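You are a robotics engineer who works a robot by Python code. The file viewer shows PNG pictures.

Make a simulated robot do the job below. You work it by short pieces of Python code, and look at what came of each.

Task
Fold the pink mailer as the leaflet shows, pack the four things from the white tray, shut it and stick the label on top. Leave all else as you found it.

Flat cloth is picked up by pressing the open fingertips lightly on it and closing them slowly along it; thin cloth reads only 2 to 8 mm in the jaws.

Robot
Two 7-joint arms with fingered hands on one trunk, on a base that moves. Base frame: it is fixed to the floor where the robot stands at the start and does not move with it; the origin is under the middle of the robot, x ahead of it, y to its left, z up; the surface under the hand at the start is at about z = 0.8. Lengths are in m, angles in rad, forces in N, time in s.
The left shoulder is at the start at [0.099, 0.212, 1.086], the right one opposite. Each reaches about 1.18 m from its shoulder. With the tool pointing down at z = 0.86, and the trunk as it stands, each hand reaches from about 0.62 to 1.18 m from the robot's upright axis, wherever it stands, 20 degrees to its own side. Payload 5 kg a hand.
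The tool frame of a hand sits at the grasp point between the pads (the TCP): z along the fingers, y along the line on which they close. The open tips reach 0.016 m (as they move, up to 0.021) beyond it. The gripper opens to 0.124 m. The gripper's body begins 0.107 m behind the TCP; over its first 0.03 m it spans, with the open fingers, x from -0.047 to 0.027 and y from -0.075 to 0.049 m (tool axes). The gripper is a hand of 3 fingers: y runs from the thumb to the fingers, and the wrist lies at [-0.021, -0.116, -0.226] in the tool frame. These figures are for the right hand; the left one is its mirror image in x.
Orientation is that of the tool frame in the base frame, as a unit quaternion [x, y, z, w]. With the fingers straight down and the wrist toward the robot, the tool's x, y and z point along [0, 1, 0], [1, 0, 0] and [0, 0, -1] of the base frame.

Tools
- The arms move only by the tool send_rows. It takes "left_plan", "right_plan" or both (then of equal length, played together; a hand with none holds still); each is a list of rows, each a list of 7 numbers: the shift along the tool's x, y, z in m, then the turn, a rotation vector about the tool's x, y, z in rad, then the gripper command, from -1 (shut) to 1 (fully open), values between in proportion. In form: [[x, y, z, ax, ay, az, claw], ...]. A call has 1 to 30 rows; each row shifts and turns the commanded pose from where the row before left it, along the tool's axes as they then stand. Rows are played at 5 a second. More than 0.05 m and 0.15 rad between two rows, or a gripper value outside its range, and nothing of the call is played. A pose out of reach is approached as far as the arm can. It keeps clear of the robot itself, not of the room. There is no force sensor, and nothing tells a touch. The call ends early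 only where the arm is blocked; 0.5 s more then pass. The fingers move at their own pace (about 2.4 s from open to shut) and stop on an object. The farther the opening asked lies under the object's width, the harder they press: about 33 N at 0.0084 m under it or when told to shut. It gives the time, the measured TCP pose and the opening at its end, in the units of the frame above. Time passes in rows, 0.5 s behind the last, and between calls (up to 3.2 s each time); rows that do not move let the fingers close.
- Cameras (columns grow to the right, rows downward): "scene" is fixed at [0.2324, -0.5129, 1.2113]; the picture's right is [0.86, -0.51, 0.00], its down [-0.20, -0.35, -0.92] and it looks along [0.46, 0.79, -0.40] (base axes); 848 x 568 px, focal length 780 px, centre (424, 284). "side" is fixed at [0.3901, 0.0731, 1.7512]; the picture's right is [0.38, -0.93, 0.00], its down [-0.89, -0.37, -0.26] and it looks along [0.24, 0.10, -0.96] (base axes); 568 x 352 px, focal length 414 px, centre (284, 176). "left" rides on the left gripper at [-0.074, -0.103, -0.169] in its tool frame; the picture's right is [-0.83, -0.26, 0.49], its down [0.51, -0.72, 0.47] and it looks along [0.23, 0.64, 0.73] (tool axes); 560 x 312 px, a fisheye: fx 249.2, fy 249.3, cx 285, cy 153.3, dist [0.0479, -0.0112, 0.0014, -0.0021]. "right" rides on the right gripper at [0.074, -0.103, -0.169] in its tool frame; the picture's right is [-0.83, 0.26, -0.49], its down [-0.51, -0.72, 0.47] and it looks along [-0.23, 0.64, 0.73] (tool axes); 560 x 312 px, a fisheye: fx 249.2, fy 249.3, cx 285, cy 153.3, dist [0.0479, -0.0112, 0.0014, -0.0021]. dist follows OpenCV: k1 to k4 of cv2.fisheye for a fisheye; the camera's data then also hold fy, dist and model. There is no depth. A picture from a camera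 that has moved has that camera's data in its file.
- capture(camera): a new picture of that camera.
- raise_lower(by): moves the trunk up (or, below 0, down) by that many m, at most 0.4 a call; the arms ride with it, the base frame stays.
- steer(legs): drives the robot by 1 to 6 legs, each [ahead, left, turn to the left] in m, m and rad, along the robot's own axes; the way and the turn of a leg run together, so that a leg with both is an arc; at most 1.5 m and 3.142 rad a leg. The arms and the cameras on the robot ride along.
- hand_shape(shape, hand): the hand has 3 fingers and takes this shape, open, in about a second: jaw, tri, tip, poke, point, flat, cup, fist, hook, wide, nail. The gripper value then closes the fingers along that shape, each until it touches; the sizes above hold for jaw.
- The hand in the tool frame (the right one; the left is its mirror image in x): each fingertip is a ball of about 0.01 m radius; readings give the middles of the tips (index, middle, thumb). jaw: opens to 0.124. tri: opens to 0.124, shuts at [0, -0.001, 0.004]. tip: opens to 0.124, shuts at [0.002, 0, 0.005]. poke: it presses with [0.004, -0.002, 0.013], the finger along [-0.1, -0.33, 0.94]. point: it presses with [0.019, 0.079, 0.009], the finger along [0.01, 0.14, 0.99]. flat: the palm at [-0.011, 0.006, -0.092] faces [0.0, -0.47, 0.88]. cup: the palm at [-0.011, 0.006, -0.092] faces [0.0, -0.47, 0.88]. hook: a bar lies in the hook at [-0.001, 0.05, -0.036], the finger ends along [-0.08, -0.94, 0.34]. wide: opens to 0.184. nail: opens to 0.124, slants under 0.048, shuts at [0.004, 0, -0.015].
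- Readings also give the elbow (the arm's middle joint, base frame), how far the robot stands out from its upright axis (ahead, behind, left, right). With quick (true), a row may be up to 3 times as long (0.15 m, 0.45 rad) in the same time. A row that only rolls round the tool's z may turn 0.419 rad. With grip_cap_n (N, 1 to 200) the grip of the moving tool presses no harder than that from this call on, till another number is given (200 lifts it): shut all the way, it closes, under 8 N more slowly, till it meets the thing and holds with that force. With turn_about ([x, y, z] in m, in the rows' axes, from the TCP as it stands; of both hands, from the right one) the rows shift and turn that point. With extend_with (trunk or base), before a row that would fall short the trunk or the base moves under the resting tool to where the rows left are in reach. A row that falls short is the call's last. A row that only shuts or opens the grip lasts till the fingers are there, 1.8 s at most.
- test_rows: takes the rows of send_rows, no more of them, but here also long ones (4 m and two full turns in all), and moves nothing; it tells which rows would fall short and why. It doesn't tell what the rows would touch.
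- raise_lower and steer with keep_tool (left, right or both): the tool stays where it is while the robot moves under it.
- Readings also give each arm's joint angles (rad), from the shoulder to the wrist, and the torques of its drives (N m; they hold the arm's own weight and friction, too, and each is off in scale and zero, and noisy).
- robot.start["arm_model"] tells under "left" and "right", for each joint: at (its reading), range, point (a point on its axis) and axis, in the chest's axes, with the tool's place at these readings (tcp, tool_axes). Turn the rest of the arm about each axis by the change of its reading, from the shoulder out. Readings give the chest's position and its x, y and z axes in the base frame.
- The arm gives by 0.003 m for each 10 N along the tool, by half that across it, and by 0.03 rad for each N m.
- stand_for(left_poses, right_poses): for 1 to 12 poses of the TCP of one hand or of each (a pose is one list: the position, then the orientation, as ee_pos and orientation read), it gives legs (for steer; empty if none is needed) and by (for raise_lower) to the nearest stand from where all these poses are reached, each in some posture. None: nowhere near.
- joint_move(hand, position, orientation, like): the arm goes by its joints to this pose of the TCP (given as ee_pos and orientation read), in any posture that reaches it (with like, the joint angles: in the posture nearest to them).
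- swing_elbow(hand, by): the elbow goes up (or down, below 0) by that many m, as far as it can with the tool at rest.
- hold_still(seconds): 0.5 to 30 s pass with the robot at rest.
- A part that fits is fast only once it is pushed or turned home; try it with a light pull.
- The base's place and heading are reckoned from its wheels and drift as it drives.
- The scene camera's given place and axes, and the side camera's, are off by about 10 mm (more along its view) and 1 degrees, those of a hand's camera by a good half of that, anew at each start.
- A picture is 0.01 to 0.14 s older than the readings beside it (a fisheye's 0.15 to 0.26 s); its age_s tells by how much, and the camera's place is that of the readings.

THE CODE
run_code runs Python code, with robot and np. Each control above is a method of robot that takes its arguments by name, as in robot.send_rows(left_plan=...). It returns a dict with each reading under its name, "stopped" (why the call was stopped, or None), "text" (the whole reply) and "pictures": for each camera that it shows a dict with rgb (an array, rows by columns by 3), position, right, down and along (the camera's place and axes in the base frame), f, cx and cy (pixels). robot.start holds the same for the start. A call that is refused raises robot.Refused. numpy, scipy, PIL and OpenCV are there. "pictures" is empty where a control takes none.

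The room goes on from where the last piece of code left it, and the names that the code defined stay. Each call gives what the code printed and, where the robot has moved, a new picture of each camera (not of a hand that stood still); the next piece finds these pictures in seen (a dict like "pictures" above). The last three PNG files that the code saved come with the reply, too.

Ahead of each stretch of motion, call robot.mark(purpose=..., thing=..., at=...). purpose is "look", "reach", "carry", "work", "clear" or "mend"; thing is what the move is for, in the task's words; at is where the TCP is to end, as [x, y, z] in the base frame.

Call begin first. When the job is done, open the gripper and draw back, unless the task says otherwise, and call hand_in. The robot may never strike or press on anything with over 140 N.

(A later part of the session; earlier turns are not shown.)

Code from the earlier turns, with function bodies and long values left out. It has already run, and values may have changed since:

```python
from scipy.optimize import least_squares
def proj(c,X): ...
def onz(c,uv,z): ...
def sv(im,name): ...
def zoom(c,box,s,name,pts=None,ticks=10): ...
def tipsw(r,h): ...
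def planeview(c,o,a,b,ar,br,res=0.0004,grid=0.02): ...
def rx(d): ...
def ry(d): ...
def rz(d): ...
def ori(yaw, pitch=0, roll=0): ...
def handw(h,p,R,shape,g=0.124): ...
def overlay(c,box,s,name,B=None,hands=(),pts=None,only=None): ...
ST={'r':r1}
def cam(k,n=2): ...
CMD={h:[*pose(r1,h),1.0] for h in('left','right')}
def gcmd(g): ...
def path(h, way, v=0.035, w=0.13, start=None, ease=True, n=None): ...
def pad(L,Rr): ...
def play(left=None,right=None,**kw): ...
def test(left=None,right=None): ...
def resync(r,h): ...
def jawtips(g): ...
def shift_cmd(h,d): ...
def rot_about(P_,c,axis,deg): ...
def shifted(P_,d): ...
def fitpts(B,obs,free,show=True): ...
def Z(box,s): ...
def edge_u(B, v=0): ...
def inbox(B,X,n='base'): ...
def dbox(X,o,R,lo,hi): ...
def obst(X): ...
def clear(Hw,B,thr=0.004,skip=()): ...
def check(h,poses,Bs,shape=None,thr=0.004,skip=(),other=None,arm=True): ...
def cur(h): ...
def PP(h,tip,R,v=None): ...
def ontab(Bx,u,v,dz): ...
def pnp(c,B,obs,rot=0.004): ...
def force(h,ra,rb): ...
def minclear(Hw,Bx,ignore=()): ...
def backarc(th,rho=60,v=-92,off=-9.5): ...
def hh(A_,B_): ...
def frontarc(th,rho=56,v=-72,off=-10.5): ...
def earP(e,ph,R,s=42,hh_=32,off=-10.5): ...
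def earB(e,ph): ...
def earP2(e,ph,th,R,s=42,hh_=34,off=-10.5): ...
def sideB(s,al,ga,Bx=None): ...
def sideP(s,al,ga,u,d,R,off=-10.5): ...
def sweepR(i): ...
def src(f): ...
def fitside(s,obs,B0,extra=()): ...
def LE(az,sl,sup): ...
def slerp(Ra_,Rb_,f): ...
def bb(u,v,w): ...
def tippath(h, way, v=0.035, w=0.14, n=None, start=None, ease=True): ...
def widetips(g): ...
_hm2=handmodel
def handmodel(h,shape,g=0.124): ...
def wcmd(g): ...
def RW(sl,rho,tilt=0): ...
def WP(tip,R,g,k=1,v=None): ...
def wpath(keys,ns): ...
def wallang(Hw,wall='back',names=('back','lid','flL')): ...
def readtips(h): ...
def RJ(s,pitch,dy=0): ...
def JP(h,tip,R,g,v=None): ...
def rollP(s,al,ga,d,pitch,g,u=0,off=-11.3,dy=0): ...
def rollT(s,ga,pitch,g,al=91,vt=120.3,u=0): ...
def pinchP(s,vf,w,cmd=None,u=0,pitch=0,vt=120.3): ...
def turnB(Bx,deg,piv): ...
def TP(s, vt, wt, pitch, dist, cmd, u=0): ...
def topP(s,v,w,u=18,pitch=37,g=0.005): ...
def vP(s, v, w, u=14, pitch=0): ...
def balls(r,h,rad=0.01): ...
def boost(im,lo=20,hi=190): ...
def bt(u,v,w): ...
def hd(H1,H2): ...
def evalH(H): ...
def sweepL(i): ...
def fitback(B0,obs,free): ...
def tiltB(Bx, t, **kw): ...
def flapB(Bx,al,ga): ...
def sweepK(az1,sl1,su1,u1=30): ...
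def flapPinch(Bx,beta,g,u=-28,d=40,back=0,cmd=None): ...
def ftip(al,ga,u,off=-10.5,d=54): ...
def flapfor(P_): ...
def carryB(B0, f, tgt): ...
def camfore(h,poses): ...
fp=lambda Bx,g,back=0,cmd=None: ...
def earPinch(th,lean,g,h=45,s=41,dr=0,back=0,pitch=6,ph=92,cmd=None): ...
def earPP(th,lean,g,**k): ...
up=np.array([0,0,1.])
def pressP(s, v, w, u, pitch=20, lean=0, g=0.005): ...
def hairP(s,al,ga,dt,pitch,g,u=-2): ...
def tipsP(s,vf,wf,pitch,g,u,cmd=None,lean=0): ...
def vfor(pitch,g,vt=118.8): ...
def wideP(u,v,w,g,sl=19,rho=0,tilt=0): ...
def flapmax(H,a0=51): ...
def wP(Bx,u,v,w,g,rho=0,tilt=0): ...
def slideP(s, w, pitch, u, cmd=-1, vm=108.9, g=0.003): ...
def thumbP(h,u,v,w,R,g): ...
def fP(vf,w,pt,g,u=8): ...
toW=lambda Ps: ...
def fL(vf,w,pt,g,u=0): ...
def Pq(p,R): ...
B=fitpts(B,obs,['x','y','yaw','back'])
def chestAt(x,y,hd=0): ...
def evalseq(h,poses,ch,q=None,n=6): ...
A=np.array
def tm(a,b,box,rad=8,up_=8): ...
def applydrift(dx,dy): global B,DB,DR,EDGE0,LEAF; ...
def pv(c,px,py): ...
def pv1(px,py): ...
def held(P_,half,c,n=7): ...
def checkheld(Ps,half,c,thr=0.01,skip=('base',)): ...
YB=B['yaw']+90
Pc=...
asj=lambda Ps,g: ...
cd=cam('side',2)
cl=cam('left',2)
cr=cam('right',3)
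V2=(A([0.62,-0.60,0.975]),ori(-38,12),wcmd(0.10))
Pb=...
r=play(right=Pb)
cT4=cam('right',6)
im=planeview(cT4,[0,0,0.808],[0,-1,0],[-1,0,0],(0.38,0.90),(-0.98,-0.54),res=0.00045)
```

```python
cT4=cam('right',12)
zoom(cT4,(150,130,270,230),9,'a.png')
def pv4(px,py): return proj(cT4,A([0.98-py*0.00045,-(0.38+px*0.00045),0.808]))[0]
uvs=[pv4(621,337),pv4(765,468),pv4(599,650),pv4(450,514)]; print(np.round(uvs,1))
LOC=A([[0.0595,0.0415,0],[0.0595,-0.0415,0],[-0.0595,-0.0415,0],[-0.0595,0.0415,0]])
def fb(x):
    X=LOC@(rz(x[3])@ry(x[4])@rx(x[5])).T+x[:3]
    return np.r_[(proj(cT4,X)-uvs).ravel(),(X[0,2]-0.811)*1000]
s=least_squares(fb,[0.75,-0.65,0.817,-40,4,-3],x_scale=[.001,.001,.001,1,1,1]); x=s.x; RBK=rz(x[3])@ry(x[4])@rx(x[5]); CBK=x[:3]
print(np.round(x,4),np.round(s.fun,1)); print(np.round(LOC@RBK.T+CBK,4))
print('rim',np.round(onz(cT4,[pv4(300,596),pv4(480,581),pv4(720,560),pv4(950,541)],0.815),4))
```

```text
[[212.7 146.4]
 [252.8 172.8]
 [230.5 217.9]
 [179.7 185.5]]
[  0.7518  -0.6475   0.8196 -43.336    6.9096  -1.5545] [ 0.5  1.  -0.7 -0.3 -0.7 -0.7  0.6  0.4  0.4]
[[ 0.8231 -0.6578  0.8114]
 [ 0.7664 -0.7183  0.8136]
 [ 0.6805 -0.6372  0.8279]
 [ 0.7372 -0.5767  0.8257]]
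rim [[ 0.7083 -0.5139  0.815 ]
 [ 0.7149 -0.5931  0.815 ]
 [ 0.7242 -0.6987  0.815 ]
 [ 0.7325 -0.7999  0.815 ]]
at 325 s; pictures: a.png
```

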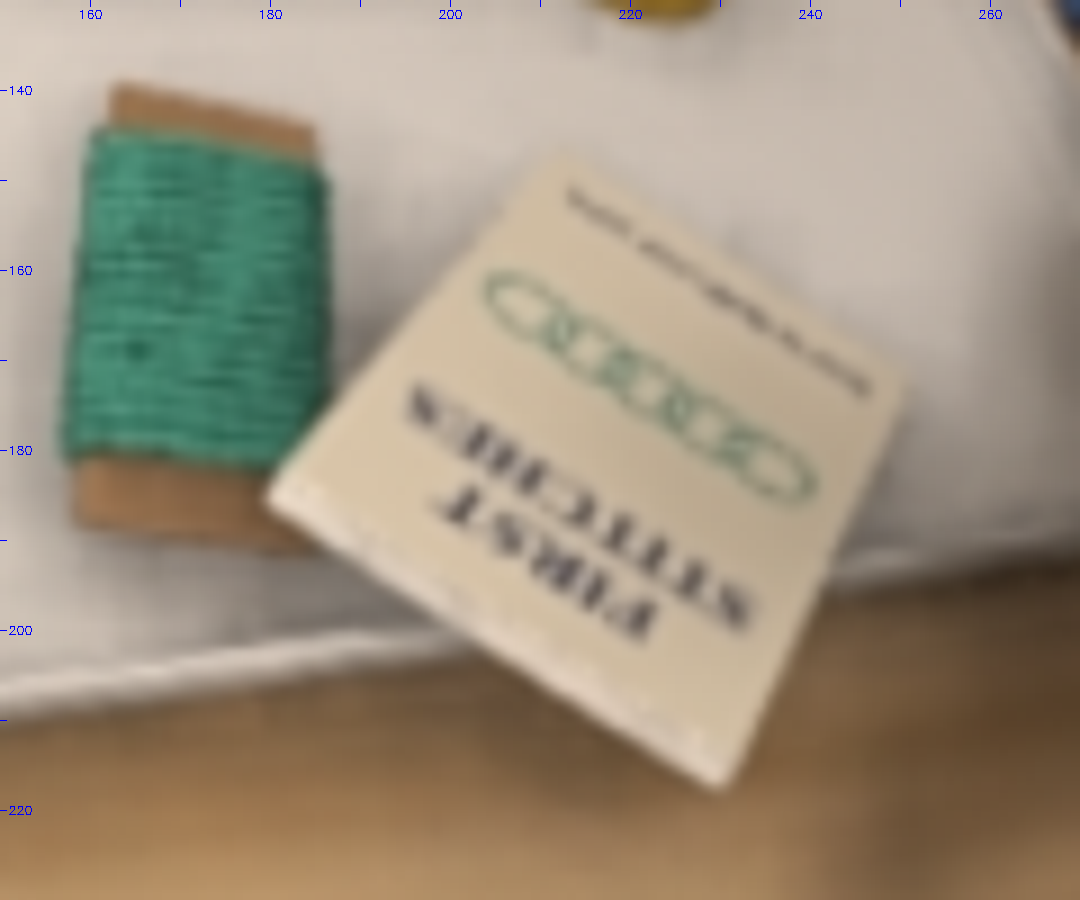

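```python
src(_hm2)
for g in (0.02,0.04):
    H=handmodel('right','jaw',g); print(g,{k:np.round(v[[0,len(v)//3,2*len(v)//3,-1]]*1000).tolist() for k,v in H.items()})
for g in (0.025,0.04,0.055):
  for pt in (20,30,35,40,45,50):
    R_=ori(0,pt); p_=A([0,0,0.0105])-R_@jawtips(g)[2]; H=handw('right',p_,R_,'jaw',g)
    print(g,pt,{k:round(float((v[:,2]-v[:,3]).min()*1000),1) for k,v in H.items()},'thumb knuckle',np.round((H['thumb'][:-3,2]-H['thumb'][:-3,3]).min()*1000,1))
```

```text
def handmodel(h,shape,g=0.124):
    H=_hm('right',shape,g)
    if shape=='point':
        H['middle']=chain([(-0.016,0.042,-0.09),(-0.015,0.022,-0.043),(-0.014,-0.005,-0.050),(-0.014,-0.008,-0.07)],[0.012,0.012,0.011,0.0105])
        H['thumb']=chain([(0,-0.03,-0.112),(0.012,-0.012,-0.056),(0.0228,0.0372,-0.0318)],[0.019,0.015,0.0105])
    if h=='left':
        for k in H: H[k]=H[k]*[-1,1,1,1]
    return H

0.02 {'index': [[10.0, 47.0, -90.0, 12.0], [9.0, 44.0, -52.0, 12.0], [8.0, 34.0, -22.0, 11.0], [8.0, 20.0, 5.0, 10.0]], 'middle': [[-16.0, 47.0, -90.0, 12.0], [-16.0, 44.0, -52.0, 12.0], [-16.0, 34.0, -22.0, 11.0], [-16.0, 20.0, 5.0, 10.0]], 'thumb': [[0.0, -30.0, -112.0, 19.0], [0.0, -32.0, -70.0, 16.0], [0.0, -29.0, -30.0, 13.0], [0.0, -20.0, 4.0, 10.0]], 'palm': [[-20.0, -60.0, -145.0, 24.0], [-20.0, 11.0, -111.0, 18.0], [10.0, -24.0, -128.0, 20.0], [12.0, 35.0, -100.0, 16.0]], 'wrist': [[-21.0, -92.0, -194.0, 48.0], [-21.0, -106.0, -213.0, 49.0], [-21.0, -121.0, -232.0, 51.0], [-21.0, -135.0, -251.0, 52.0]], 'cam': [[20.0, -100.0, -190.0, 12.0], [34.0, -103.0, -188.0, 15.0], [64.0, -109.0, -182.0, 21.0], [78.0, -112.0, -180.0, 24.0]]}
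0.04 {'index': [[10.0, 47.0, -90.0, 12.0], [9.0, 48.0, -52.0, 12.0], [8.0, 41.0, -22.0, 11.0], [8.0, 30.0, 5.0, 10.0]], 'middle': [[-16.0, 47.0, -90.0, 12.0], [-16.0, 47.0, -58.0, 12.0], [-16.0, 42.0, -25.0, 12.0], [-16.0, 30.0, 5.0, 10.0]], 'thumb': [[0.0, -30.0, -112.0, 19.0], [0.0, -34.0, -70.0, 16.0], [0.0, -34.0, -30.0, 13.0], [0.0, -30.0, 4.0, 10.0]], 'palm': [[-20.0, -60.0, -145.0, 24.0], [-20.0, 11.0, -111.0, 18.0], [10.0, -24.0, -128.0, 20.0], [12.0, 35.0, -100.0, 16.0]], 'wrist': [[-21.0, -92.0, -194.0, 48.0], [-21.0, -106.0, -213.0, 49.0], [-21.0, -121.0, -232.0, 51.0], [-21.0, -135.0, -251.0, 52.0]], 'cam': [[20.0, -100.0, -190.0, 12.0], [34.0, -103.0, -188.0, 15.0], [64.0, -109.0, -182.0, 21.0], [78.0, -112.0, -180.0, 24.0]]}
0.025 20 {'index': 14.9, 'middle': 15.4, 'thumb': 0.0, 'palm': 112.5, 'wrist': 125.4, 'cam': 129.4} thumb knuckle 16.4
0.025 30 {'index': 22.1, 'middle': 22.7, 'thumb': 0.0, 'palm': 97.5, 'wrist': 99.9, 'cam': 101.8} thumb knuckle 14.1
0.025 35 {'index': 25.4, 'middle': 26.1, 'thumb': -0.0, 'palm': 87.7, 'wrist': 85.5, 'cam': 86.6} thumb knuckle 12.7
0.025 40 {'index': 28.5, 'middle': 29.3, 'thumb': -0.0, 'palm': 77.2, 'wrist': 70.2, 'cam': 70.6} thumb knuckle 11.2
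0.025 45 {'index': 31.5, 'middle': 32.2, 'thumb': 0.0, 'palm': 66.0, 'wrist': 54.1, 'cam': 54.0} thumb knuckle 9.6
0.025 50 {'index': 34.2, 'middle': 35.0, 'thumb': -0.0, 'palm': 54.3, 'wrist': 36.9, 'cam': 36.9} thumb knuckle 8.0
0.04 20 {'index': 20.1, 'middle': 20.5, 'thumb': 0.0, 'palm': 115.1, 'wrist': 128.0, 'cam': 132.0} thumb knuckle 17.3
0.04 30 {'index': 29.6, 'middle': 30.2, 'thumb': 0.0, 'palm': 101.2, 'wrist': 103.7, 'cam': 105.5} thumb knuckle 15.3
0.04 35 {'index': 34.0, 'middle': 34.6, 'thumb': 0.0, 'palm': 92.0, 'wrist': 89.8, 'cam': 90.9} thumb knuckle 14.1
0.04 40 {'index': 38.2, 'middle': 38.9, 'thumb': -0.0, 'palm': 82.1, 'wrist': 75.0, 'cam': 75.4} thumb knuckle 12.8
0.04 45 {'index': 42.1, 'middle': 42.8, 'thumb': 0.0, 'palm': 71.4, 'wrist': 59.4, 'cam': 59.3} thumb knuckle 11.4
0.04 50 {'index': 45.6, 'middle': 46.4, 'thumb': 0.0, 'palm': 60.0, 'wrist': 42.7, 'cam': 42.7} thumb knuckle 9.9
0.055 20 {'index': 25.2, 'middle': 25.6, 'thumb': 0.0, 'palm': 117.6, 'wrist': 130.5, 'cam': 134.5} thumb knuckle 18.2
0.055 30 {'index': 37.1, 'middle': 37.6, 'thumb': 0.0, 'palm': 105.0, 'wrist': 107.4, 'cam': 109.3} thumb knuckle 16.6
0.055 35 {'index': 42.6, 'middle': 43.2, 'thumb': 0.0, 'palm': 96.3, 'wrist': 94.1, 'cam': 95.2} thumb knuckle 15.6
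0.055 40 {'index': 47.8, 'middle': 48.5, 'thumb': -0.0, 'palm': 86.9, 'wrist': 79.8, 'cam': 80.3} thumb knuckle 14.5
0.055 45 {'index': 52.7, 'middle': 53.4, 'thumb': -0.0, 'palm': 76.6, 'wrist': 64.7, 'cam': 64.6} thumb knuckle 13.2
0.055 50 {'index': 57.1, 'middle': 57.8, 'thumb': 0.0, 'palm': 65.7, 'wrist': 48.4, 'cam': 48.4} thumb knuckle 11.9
at 325 s; pictures: none, as the robot has not moved
```

```python
YC=A([0.7855,-0.575,0]); RY=ori(-12,0.5)
pY=YC+RY[:,1]*[1,1,0]*0.003+RY[:,0]*0.006
Ps=path('right',[(A([0.74,-0.578,0.93]),ori(-20,5),wcmd(0.104)),(pY+[0,0,0.868],RY,wcmd(0.104))],v=0.035,w=0.12)
print(len(Ps))
robot.mark(purpose='reach',thing='card of green yarn',at=list(map(float,pY+[0,0,0.817])))
r=play(right=Ps); print(r['right_fingertips'])
cT5=cam('right',8)
zoom(cT5,(100,100,400,312),4,'a.png')
im=planeview(cT5,[0,0,0.813],[0,-1,0],[-1,0,0],(0.46,0.72),(-0.94,-0.68),res=0.00026); sv(im,'b.png')
```

```text
7
right p [ 0.7894 -0.5688  0.8694] err mm [-0.3  1.   1.4] deg [-0.2  0.1  0.1] w 0.103 q [ 1.68  0.9  -0.81  1.67  0.82 -1.45  0.74] tq [54.48, 13.03, 20.14, 6.47, -0.5, 1.04, 0.05]
t 327.0 stopped None chest [-0.0011, -0.1994, 1.0978]
[[0.0089, 0.0615, 0.0049], [-0.0161, 0.0612, 0.0046], [0.0, -0.0629, 0.0032]]
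at 327 s; pictures: scene, right, side, a.png, b.png
```

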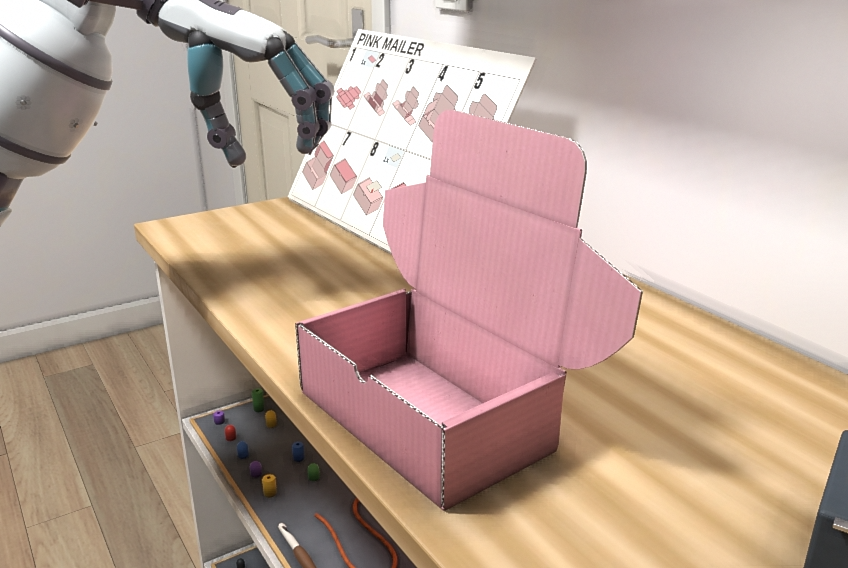

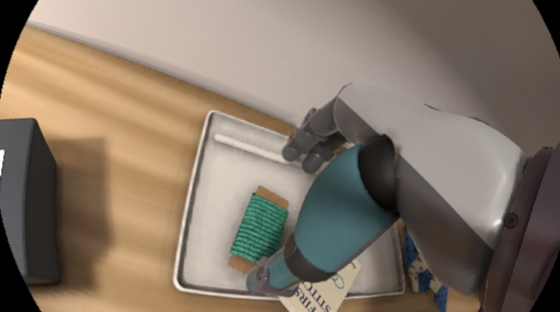

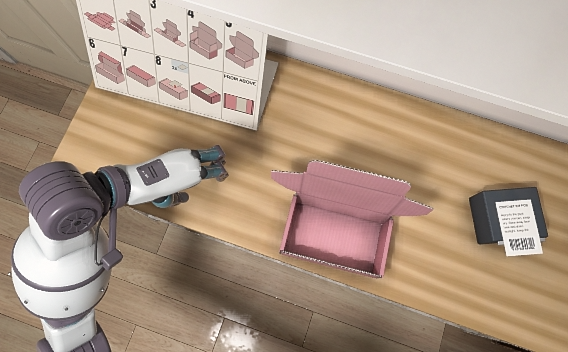

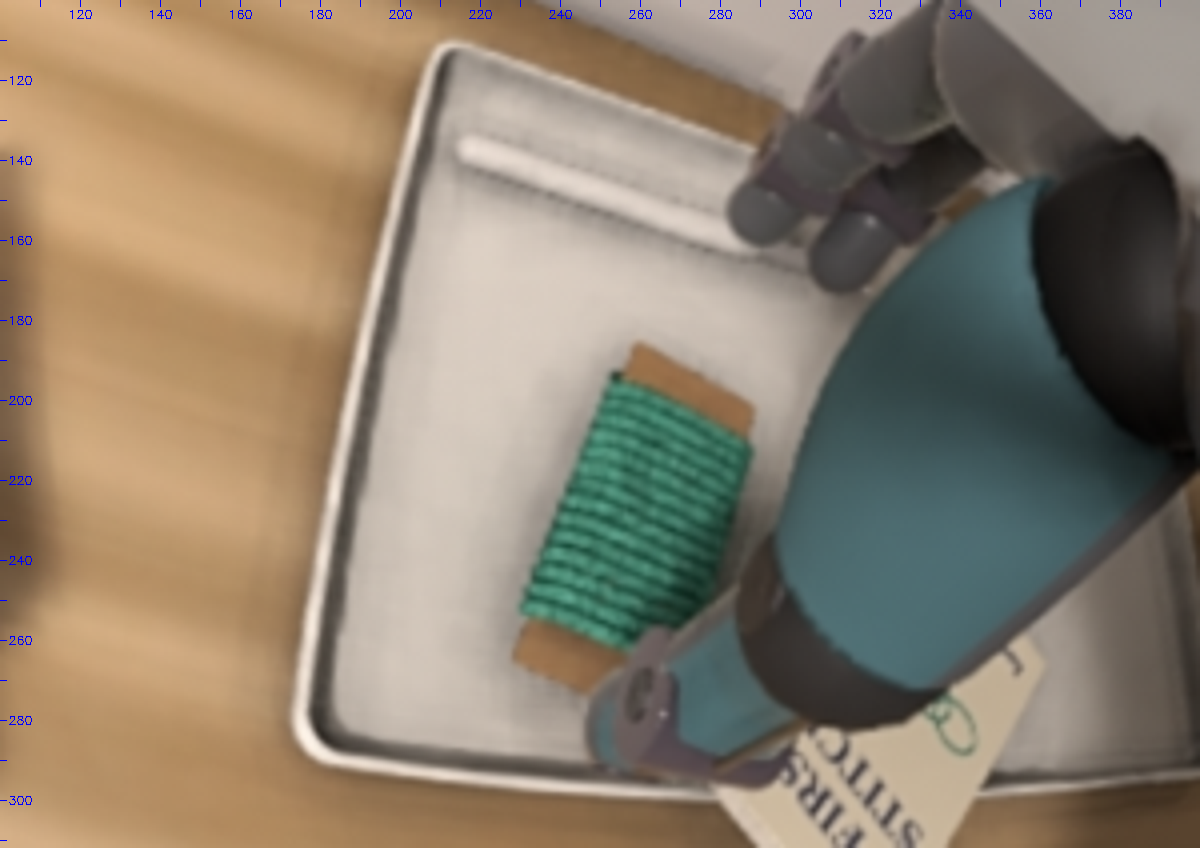

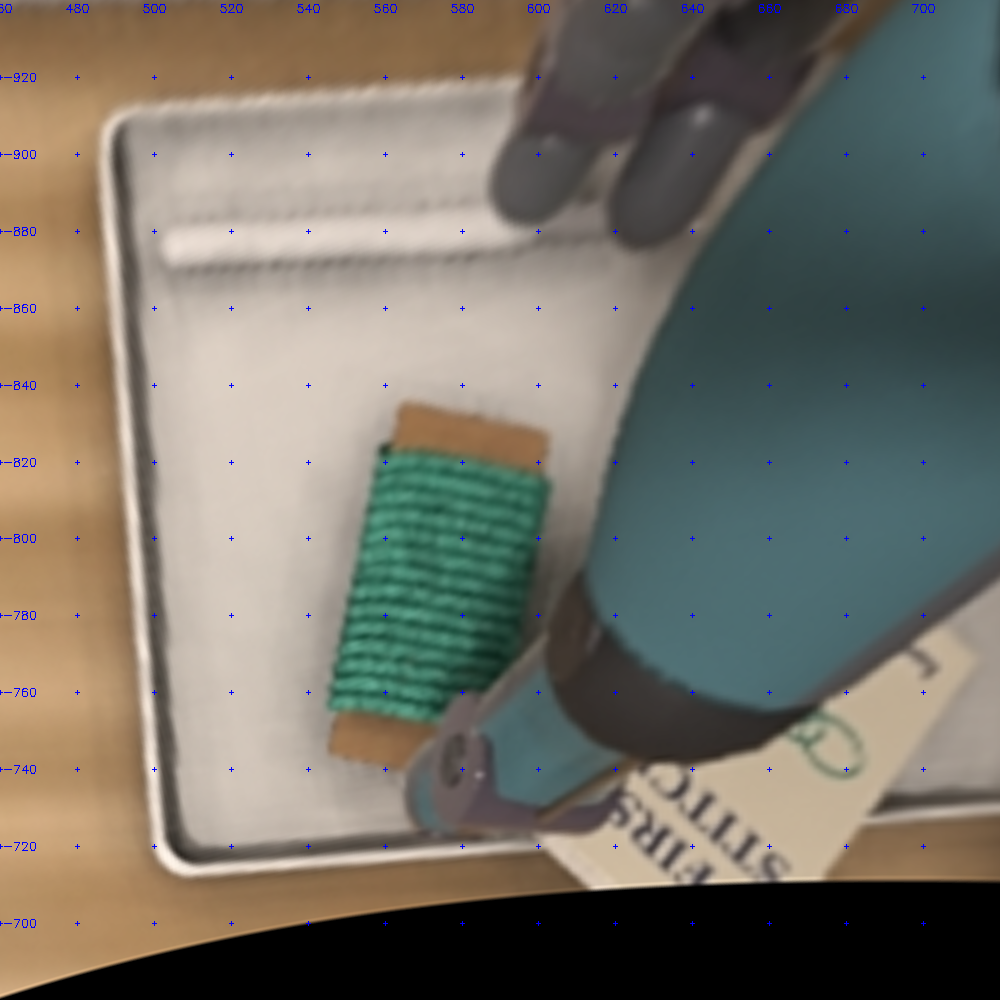

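```python
YC=A([0.7855,-0.574,0]); dY=A([np.cos(np.radians(-12)),np.sin(np.radians(-12)),0]); RY=ori(77,0)
pY=YC+dY*0.008
Ps=path('right',[(pY+[0,0,0.862],ori(40,0),wcmd(0.08)),(pY+[0,0,0.845],ori(72,0),wcmd(0.06)),(pY+[0,0,0.830],RY,wcmd(0.058),0.01),(pY+[0,0,0.8185],RY,wcmd(0.058),0.006)],v=0.03,w=0.148)
print(len(Ps),camfore('right',Ps)); test(right=Ps)
P_=Ps[-1]; print(np.round(P_[0]+jawtips(0.058)@P_[1].T,4))
bkp=A([[a,b,-0.003] for a in np.linspace(-0.0595,0.0595,25) for b in np.linspace(-0.0415,0.0415,18)])@RBK.T+CBK
for P_ in Ps[-8:]:
    H=np.concatenate(list(handw('right',P_[0],P_[1],'jaw',(P_[2]+1)/2*0.184).values())); print(round(float((np.linalg.norm(H[:,None,:3]-bkp[None],axis=-1)-H[:,None,3]-0.003).min()*1000),1),end=' ')
```

```text
15 [112, 112, 112, 112, 111, 107, 101, 92, 82, 70, 59, 55, 54, 55, 55]
every row is in reach
right fingertips at the last pose, as now bent (base frame): [[0.797, -0.514, 0.814], [0.822, -0.519, 0.814], [0.778, -0.637, 0.816]]
[[ 0.7942 -0.5363  0.8135]
 [ 0.8177 -0.541   0.8137]
 [ 0.7844 -0.6142  0.814 ]]
21.3 17.9 14.4 10.1 1.4 -4.8 -8.0 -7.9
at 327 s; pictures: scene, side
```

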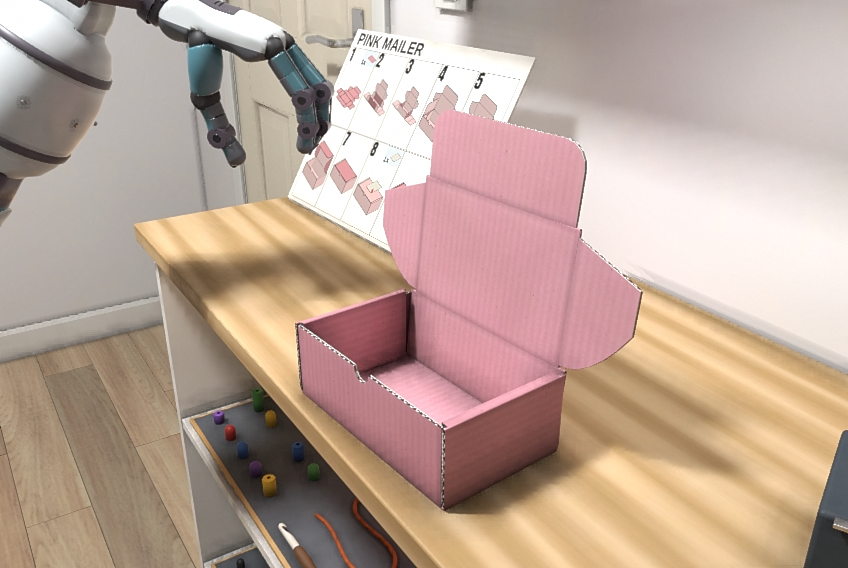

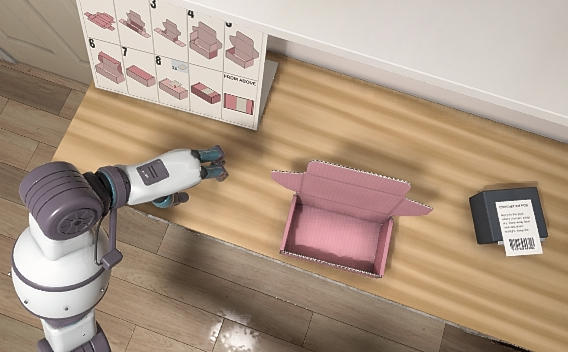

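```python
def bkclear(P_):
    H=np.concatenate(list(handw('right',P_[0],P_[1],'jaw',(P_[2]+1)/2*0.184).values())); return round(float((np.linalg.norm(H[:,None,:3]-bkp[None],axis=-1)-H[:,None,3]-0.003).min()*1000),1)
for yw,pt,rl in ((77,0,0),(70,0,0),(77,0,8),(77,0,-8),(72,0,-8),(72,0,8),(72,-4,0),(72,4,0),(72,0,-14)):
    R_=ori(yw,pt,rl); P_=(YC+dY*0.021+R_[:,1]*[1,1,0]*0.003+[0,0,0.8185],R_,wcmd(0.056))
    Ps=path('right',[P_],v=0.03,w=0.148); print(yw,pt,rl,camfore('right',Ps)[-1],bkclear(P_),np.round((P_[0]+jawtips(0.056)@R_.T)[:,2],4))
```

```text
77 0 0 54 2.0 [0.8135 0.8137 0.814 ]
70 0 0 63 0.2 [0.8135 0.8137 0.814 ]
77 0 8 42 1.7 [0.8147 0.8115 0.8141]
77 0 -8 65 2.3 [0.8125 0.816  0.8141]
72 0 -8 71 0.9 [0.8125 0.816  0.8141]
72 0 8 49 0.5 [0.8147 0.8115 0.8141]
72 -4 0 60 0.7 [0.8109 0.811  0.8167]
72 4 0 61 0.6 [0.8162 0.8164 0.8113]
72 0 -14 79 1.0 [0.8118 0.8177 0.8142]
at 327 s; pictures: none, as the robot has not moved
```

```python
RY=ori(75,0,-10); pY=YC+dY*0.0225+RY[:,1]*[1,1,0]*0.003
Ps=path('right',[(pY+[0,0,0.864],ori(38,0,-5),wcmd(0.078)),(pY+[0,0,0.846],ori(70,0,-9),wcmd(0.056)),(pY+[0,0,0.832],RY,wcmd(0.056),0.01),(pY+[0,0,0.819],RY,wcmd(0.056),0.006)],v=0.03,w=0.148)
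print(len(Ps),camfore('right',Ps),[bkclear(P_) for P_ in Ps])
r0=ST['r']; r=play(right=Ps); print(np.round(tipsw(r,'right'),4))
c=cam('right',3); zoom(c,(140,80,400,312),4,'a.png')
```

```text
15 [112, 112, 112, 112, 111, 108, 102, 96, 87, 78, 71, 69, 69, 70, 70] [29.9, 26.4, 25.7, 26.3, 27.1, 28.0, 27.4, 23.7, 20.5, 18.1, 14.7, 8.2, 4.7, 2.8, 2.6]
right p [ 0.808  -0.5755  0.823 ] err mm [-0.3  0.3  4. ] deg [ 0.4  0.1 -0.1] w 0.0555 q [ 1.71  0.81 -0.76  1.22  1.6  -1.4  -1.13] tq [54.7, 11.74, 14.74, 7.42, 0.4, 0.28, -0.06]
t 330.4 stopped None chest [-0.0014, -0.1992, 1.0979]
[[ 0.8112 -0.538   0.8161]
 [ 0.8338 -0.5432  0.8202]
 [ 0.7987 -0.6128  0.8191]]
at 330 s; pictures: scene, right, side, a.png
```

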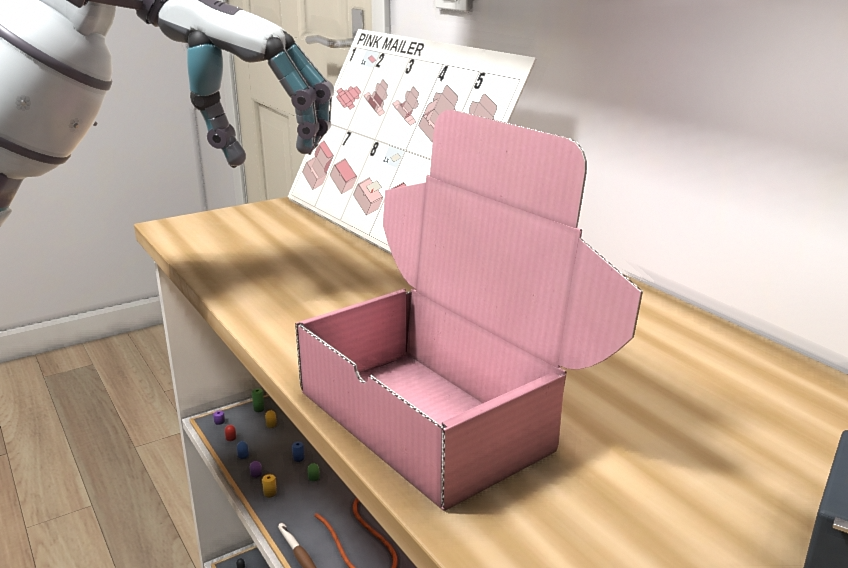

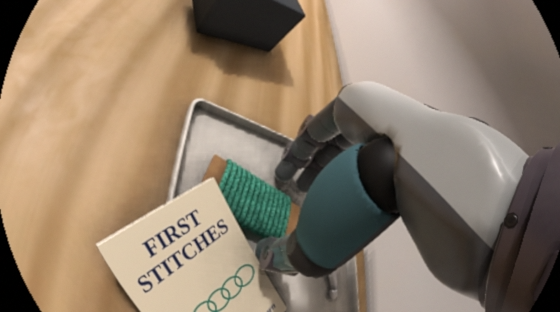

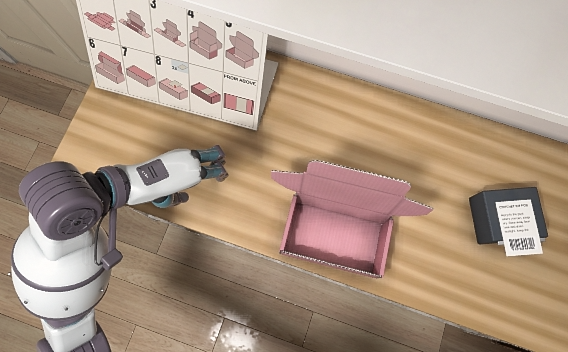

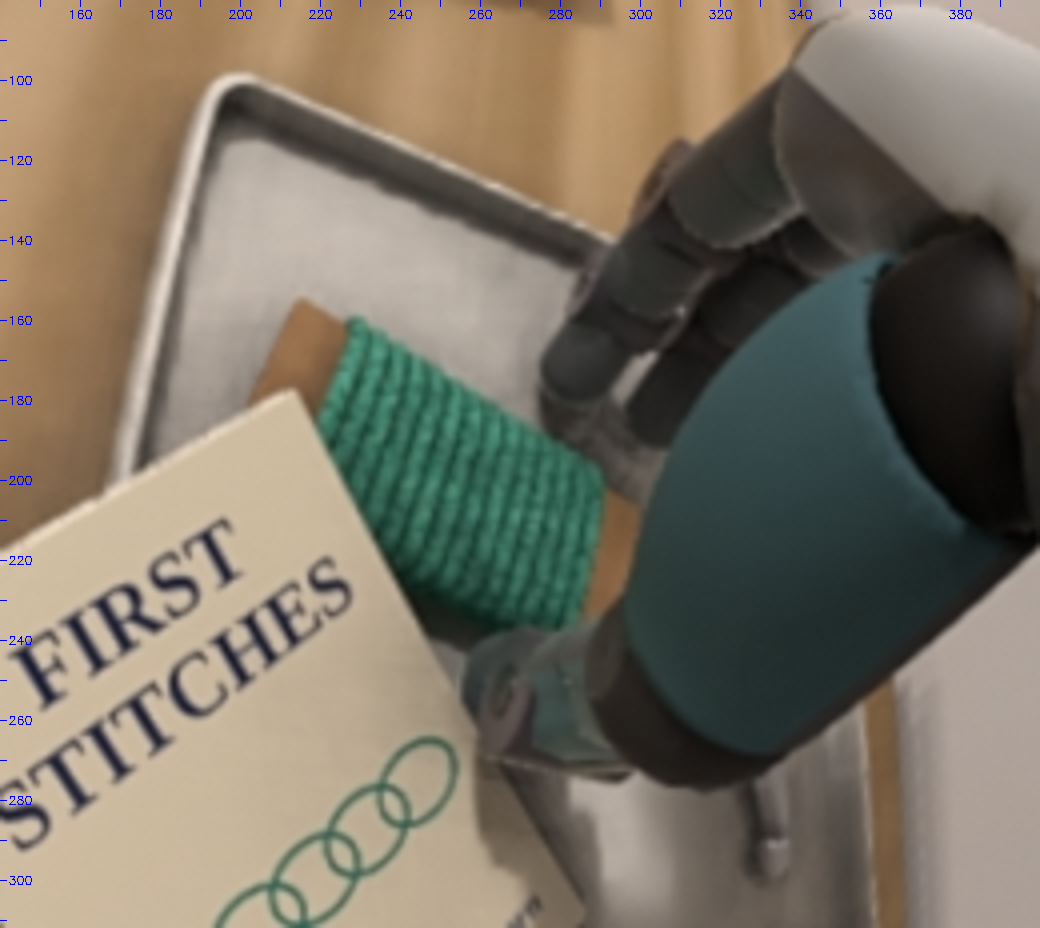

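```python
yY=RY[:,1]*[1,1,0]; pG=pY+[0,0,0.815]+yY*0.0005
r=play(right=[(pG+up*0.001,RY,wcmd(0.050)),(pG,RY,-1.0),(pG,RY,-1.0)],grip_cap_n=20); print(np.round(tipsw(r,'right'),4),r['right_fingertips'],force('right',r0,r))
robot.mark(purpose='carry',thing='card of green yarn',at=list(map(float,bb(24,36,16))))
Ps=[(pG+yY*a+up*z,RY,-1.0) for a,z in ((0.001,0.003),(0.008,0.0055),(0.018,0.006),(0.028,0.009),(0.034,0.022),(0.036,0.042))]
r=play(right=Ps); print(np.round(tipsw(r,'right'),4),r['right_fingertips'])
cT6=cam('right',4); zoom(cT6,(60,80,400,312),3.4,'a.png')
```

```text
right p [ 0.8076 -0.5727  0.8214] err mm [-0.8  2.6  6.4] deg [ 0.7 -0.3 -0.1] w 0.0428 q [ 1.7   0.81 -0.76  1.23  1.61 -1.39 -1.13] tq [49.22, 15.02, 12.36, 5.63, -0.47, -0.34, -0.02]
t 331.5 stopped None chest [-0.002, -0.1995, 1.0985]
[[ 0.8097 -0.5399  0.8153]
 [ 0.8315 -0.5483  0.8203]
 [ 0.8006 -0.5996  0.818 ]] [[0.0075, 0.0321, 0.0053], [-0.0162, 0.0297, 0.0044], [0.0003, -0.0278, 0.003]] [ 3.8 -1.6  6.9]
right p [ 0.8162 -0.539   0.858 ] err mm [-1.5  1.5  1. ] deg [0.1 0.2 0. ] w 0.0409 q [ 1.76  0.76 -0.77  1.24  1.57 -1.43 -1.06] tq [61.95, 10.19, 17.31, 8.15, 0.77, 0.79, 0.1]
t 333.3 stopped None chest [-0.0003, -0.2004, 1.098]
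[[ 0.8165 -0.5058  0.8515]
 [ 0.839  -0.5141  0.8577]
 [ 0.8085 -0.5656  0.8539]] [[0.0093, 0.0321, 0.005], [-0.0153, 0.03, 0.003], [0.0012, -0.0277, 0.0039]]
at 333 s; pictures: scene, right, side, a.png
```

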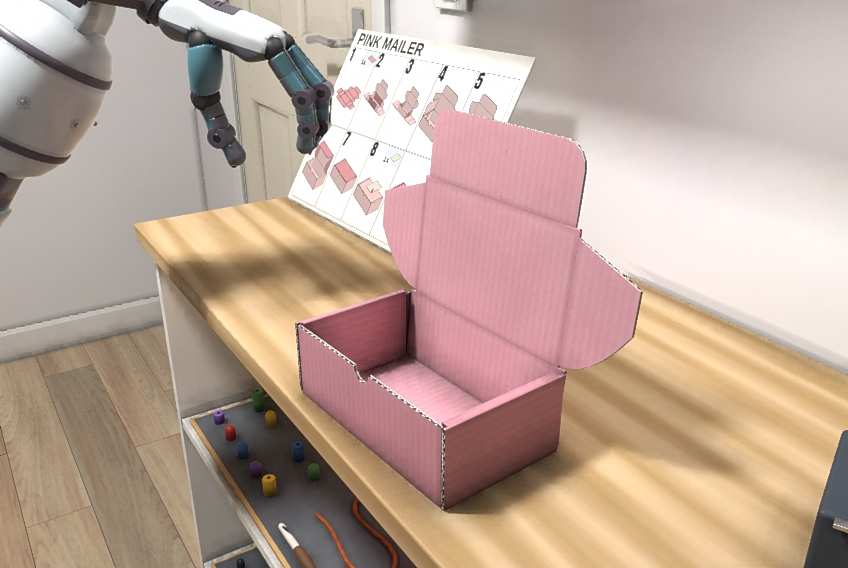

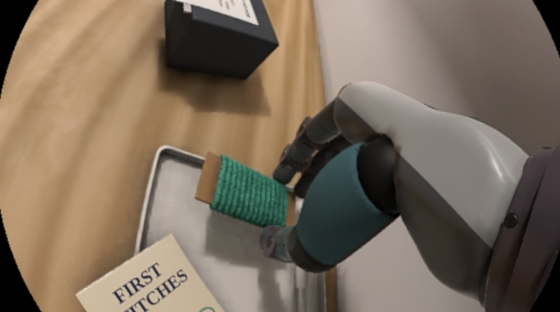

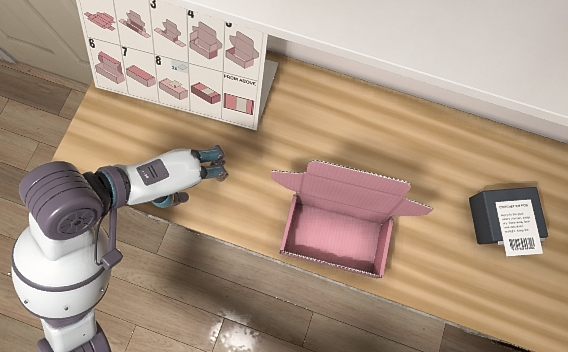

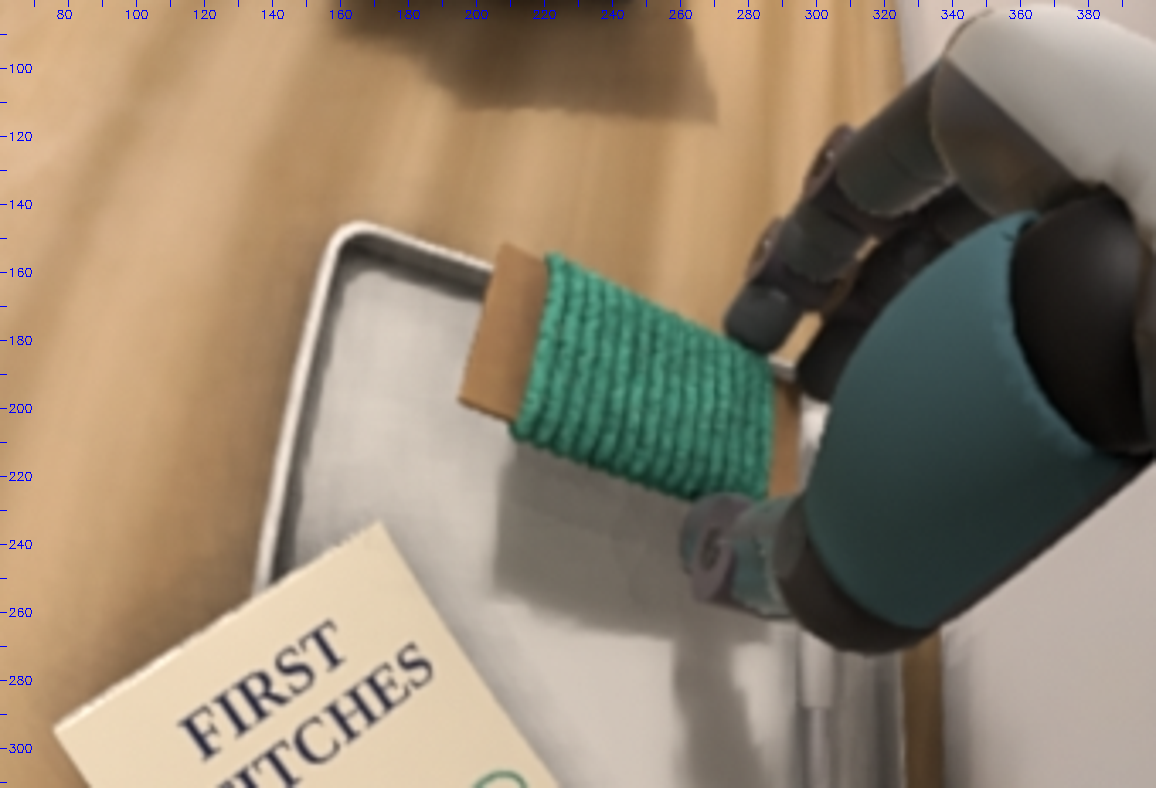

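```python
RYb=ori(YB-3,0,-10)
Pc=path('right',[(A([0.77,-0.525,0.905]),ori(72,0,-10),-1.0),(A([0.60,-0.46,0.925]),ori(72,0,-10),-1.0),(A([0.54,-0.26,0.93]),ori(85,0,-10),-1.0),(bb(14,-30,122),RYb,-1.0),(bb(22,30,100),RYb,-1.0),(bb(23,34,36),RYb,-1.0,0.022),(bb(23,34,18),RYb,-1.0,0.008)],v=0.04,w=0.135)
print(len(Pc)); check('right',asj(Pc,0.042),B,shape='jaw',thr=0.012,skip=('base',)); checkheld(Pc,(0.046,0.022,0.006),A([0.023,0.002,0.006]))
print(camfore('right',Pc))
P_=(Pc[-1][0],Pc[-1][1],gcmd(0.058)); check('right',[P_],B,shape='jaw',thr=0.015,skip=('base',),arm=False)
```

```text
26
right 26 {'index/topL': (6.2, 23), 'index/inL': (6.2, 23), 'middle/topL': (7.6, 23), 'middle/inL': (7.4, 23), 'index/ebL': (10.3, 24), 'middle/back': (10.2, 25), 'middle/ebL': (11.1, 23), 'index/table': (2.4, 25), 'middle/table': (6.8, 25), 'thumb/table': (4.3, 25)}
   q range [ 1.63  0.21 -1.22  1.31  1.21 -1.43 -1.  ] [ 1.89  1.08 -0.71  2.14  1.62 -1.23 -0.21]
held {'thing/front': (9.4, 20), 'thing/table': (-4.7, 25), 'thing/back': (8.1, 25)}
[70, 74, 78, 83, 87, 91, 94, 96, 97, 98, 100, 101, 102, 103, 103, 104, 104, 104, 105, 106, 106, 107, 107, 107, 107, 107]
right 1 {'index/table': (2.4, 0), 'index/efL': (14.8, 0), 'index/ebL': (6.8, 0), 'index/outL': (9.2, 0), 'index/topL': (4.2, 0), 'index/inL': (2.7, 0), 'middle/table': (6.8, 0), 'middle/back': (9.8, 0), 'middle/ebL': (7.6, 0), 'middle/outL': (10.4, 0), 'middle/topL': (5.0, 0), 'middle/inL': (3.9, 0), 'thumb/table': (4.3, 0)}
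at 333 s; pictures: none, as the robot has not moved
```

```python
Pc=path('right',[(A([0.77,-0.525,0.905]),ori(72,0,-10),-1.0),(A([0.60,-0.46,0.925]),ori(72,0,-10),-1.0),(A([0.54,-0.26,0.93]),ori(85,0,-10),-1.0),(bb(16,-35,124),RYb,-1.0),(bb(24,24,104),RYb,-1.0),(bb(24,28,36),RYb,-1.0,0.022),(bb(24,28,16.5),RYb,-1.0,0.008)],v=0.04,w=0.135)
r=play(right=Pc); print(np.round(inbox(B,tipsw(r,'right')),1),r['right_fingertips'])
cr=cam('right',2); zoom(cr,(100,60,400,312),3.6,'a.png')
```

```text
right p [0.5466 0.0404 0.8219] err mm [-0.7 -0.4  3.6] deg [ 0.3 -0.2  0.1] w 0.0403 q [ 1.75  0.22 -1.16  1.82  1.18 -1.28 -0.27] tq [51.69, -3.64, 15.2, 6.97, 0.18, 0.4, 0.02]
t 338.7 stopped None chest [-0.0005, -0.1998, 1.1002]
[[18.1 59.2 14.1]
 [40.1 55.5 18.2]
 [21.5 -0.8 17.4]] [[0.0077, 0.0312, 0.0049], [-0.0148, 0.0286, 0.0047], [0.0008, -0.0286, 0.0025]]
at 339 s; pictures: scene, right, side, a.png
```

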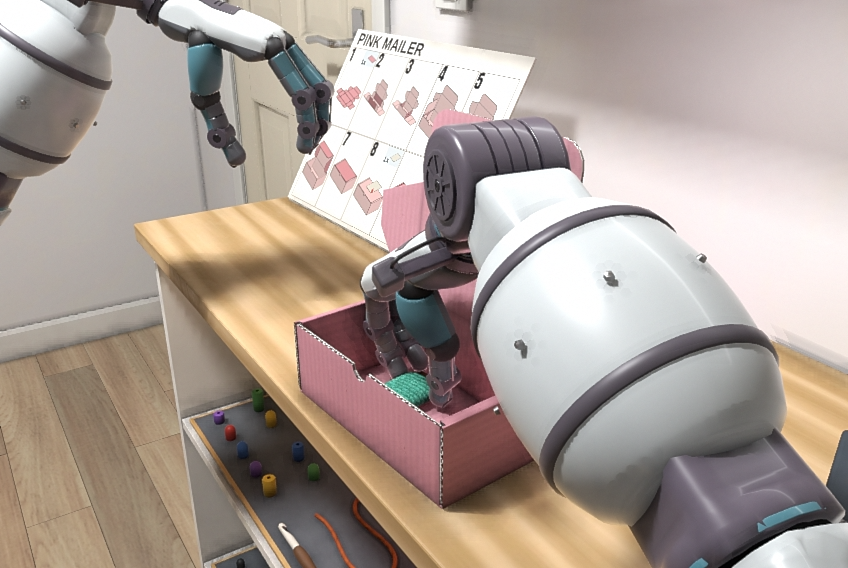

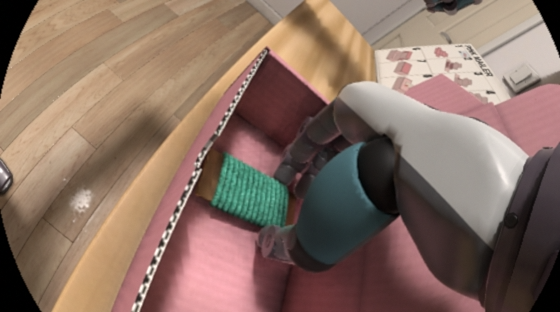

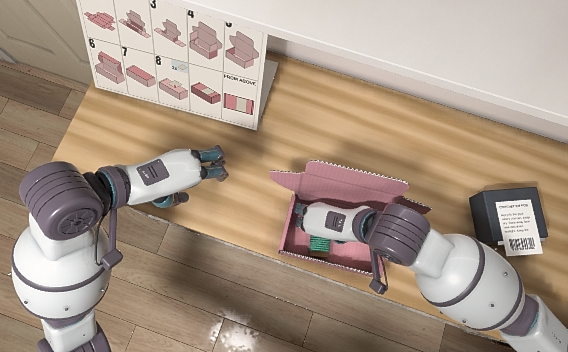

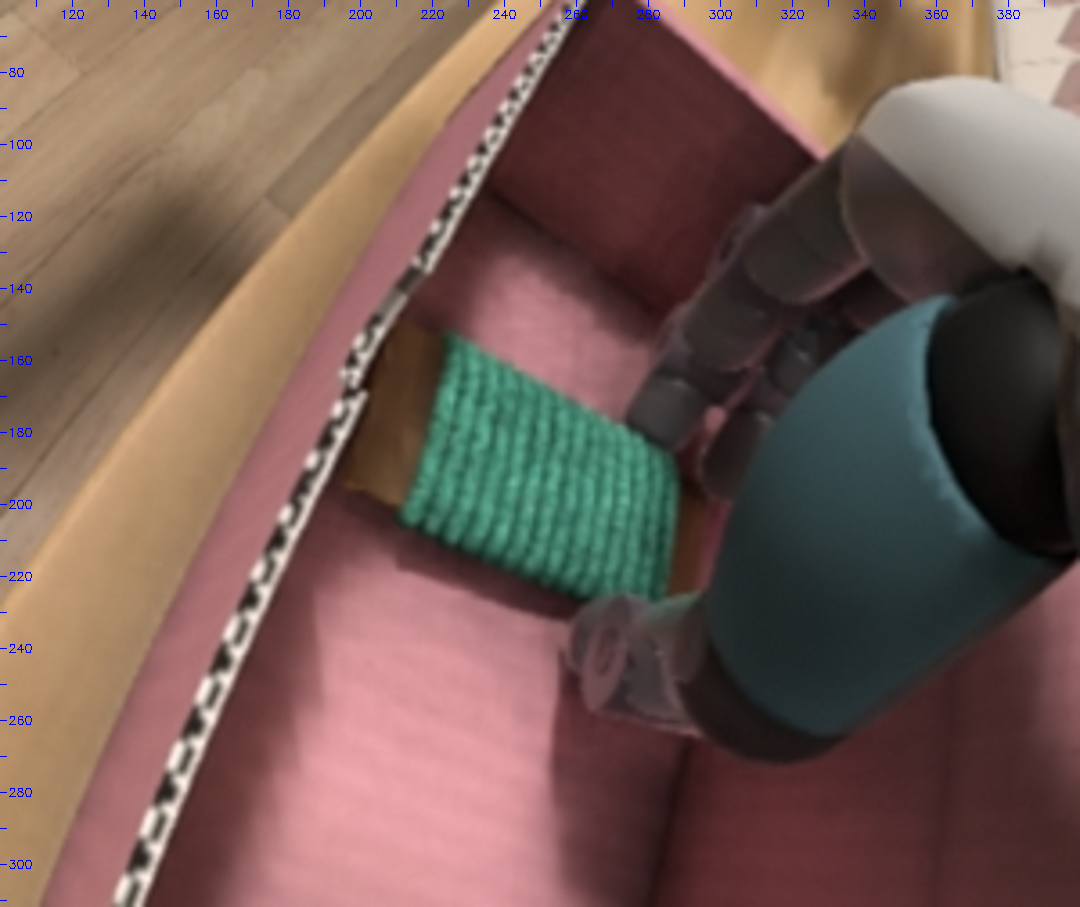

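```python
TC=A([0.8896,-0.694,0]); RT=ori(-65,0); pT=TC+RT[:,0]*0.002
p0=CMD['right'][0]
Po=[(p0,RYb,wcmd(0.054))]
Pb=path('right',[(p0+up*0.02,RYb,wcmd(0.056),0.014),(bb(18,18,104),RYb,wcmd(0.058)),(bb(0,-80,140),ori(88,0,-8),wcmd(0.06)),(A([0.57,-0.27,0.95]),ori(55,2,-4),wcmd(0.06)),(A([0.70,-0.52,0.95]),ori(-10,3),wcmd(0.06)),(A([0.86,-0.67,0.905]),ori(-55,1),wcmd(0.058)),(pT+[0,0,0.858],RT,wcmd(0.058),0.025)],start=Po[-1],v=0.042,w=0.142)
print(len(Pb)); check('right',asj(Po+Pb,0.058),B,shape='jaw',thr=0.008,skip=('base',))
robot.mark(purpose='clear',thing='card of green yarn',at=list(map(float,bb(18,18,104))))
r=play(right=Po)
robot.mark(purpose='reach',thing='yellow tin of markers',at=list(map(float,pT+[0,0,0.818])))
r=play(right=Pb); print(r['right_fingertips'])
cT7=cam('right',6); cs=cam('scene',2); cd=cam('side',2)
im=planeview(cT7,[0,0,0.816],[0,-1,0],[-1,0,0],(0.56,0.82),(-0.98,-0.72),res=0.00026); sv(im,'a.png')
overlay(cd,(240,140,440,300),5,'b.png',B,only=('base','front','back','topL','topR'))
```

```text
28
right 29 {'index/table': (0.9, 0), 'middle/table': (5.3, 0), 'thumb/table': (2.8, 0)}
   q range [ 1.75  0.21 -1.16  1.07  0.61 -1.67 -0.27] [ 1.96  1.02 -0.87  2.16  1.36 -1.28  1.35]
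right p [0.5462 0.0394 0.8207] err mm [-1.1 -1.4  2.4] deg [0.3 0.1 0. ] w 0.0577 q [ 1.75  0.22 -1.16  1.82  1.19 -1.28 -0.27] tq [53.89, -3.8, 15.61, 6.83, 0.11, 0.56, -0.01]
t 340.5 stopped None chest [-0.0002, -0.1996, 1.1001]
right p [ 0.8912 -0.6926  0.8588] err mm [-0.2  0.6  0.8] deg [ 0.1  0.  -0.2] w 0.0588 q [ 1.88  0.65 -0.89  1.07  0.46 -1.69  1.27] tq [67.69, 7.26, 15.35, 9.09, -0.93, 0.67, 0.08]
t 346.6 stopped None chest [-0.0005, -0.2, 1.0977]
[[0.0082, 0.0396, 0.0047], [-0.0149, 0.0396, 0.006], [0.0002, -0.0401, 0.0033]]
at 347 s; pictures: scene, right, side, a.png, b.png
```

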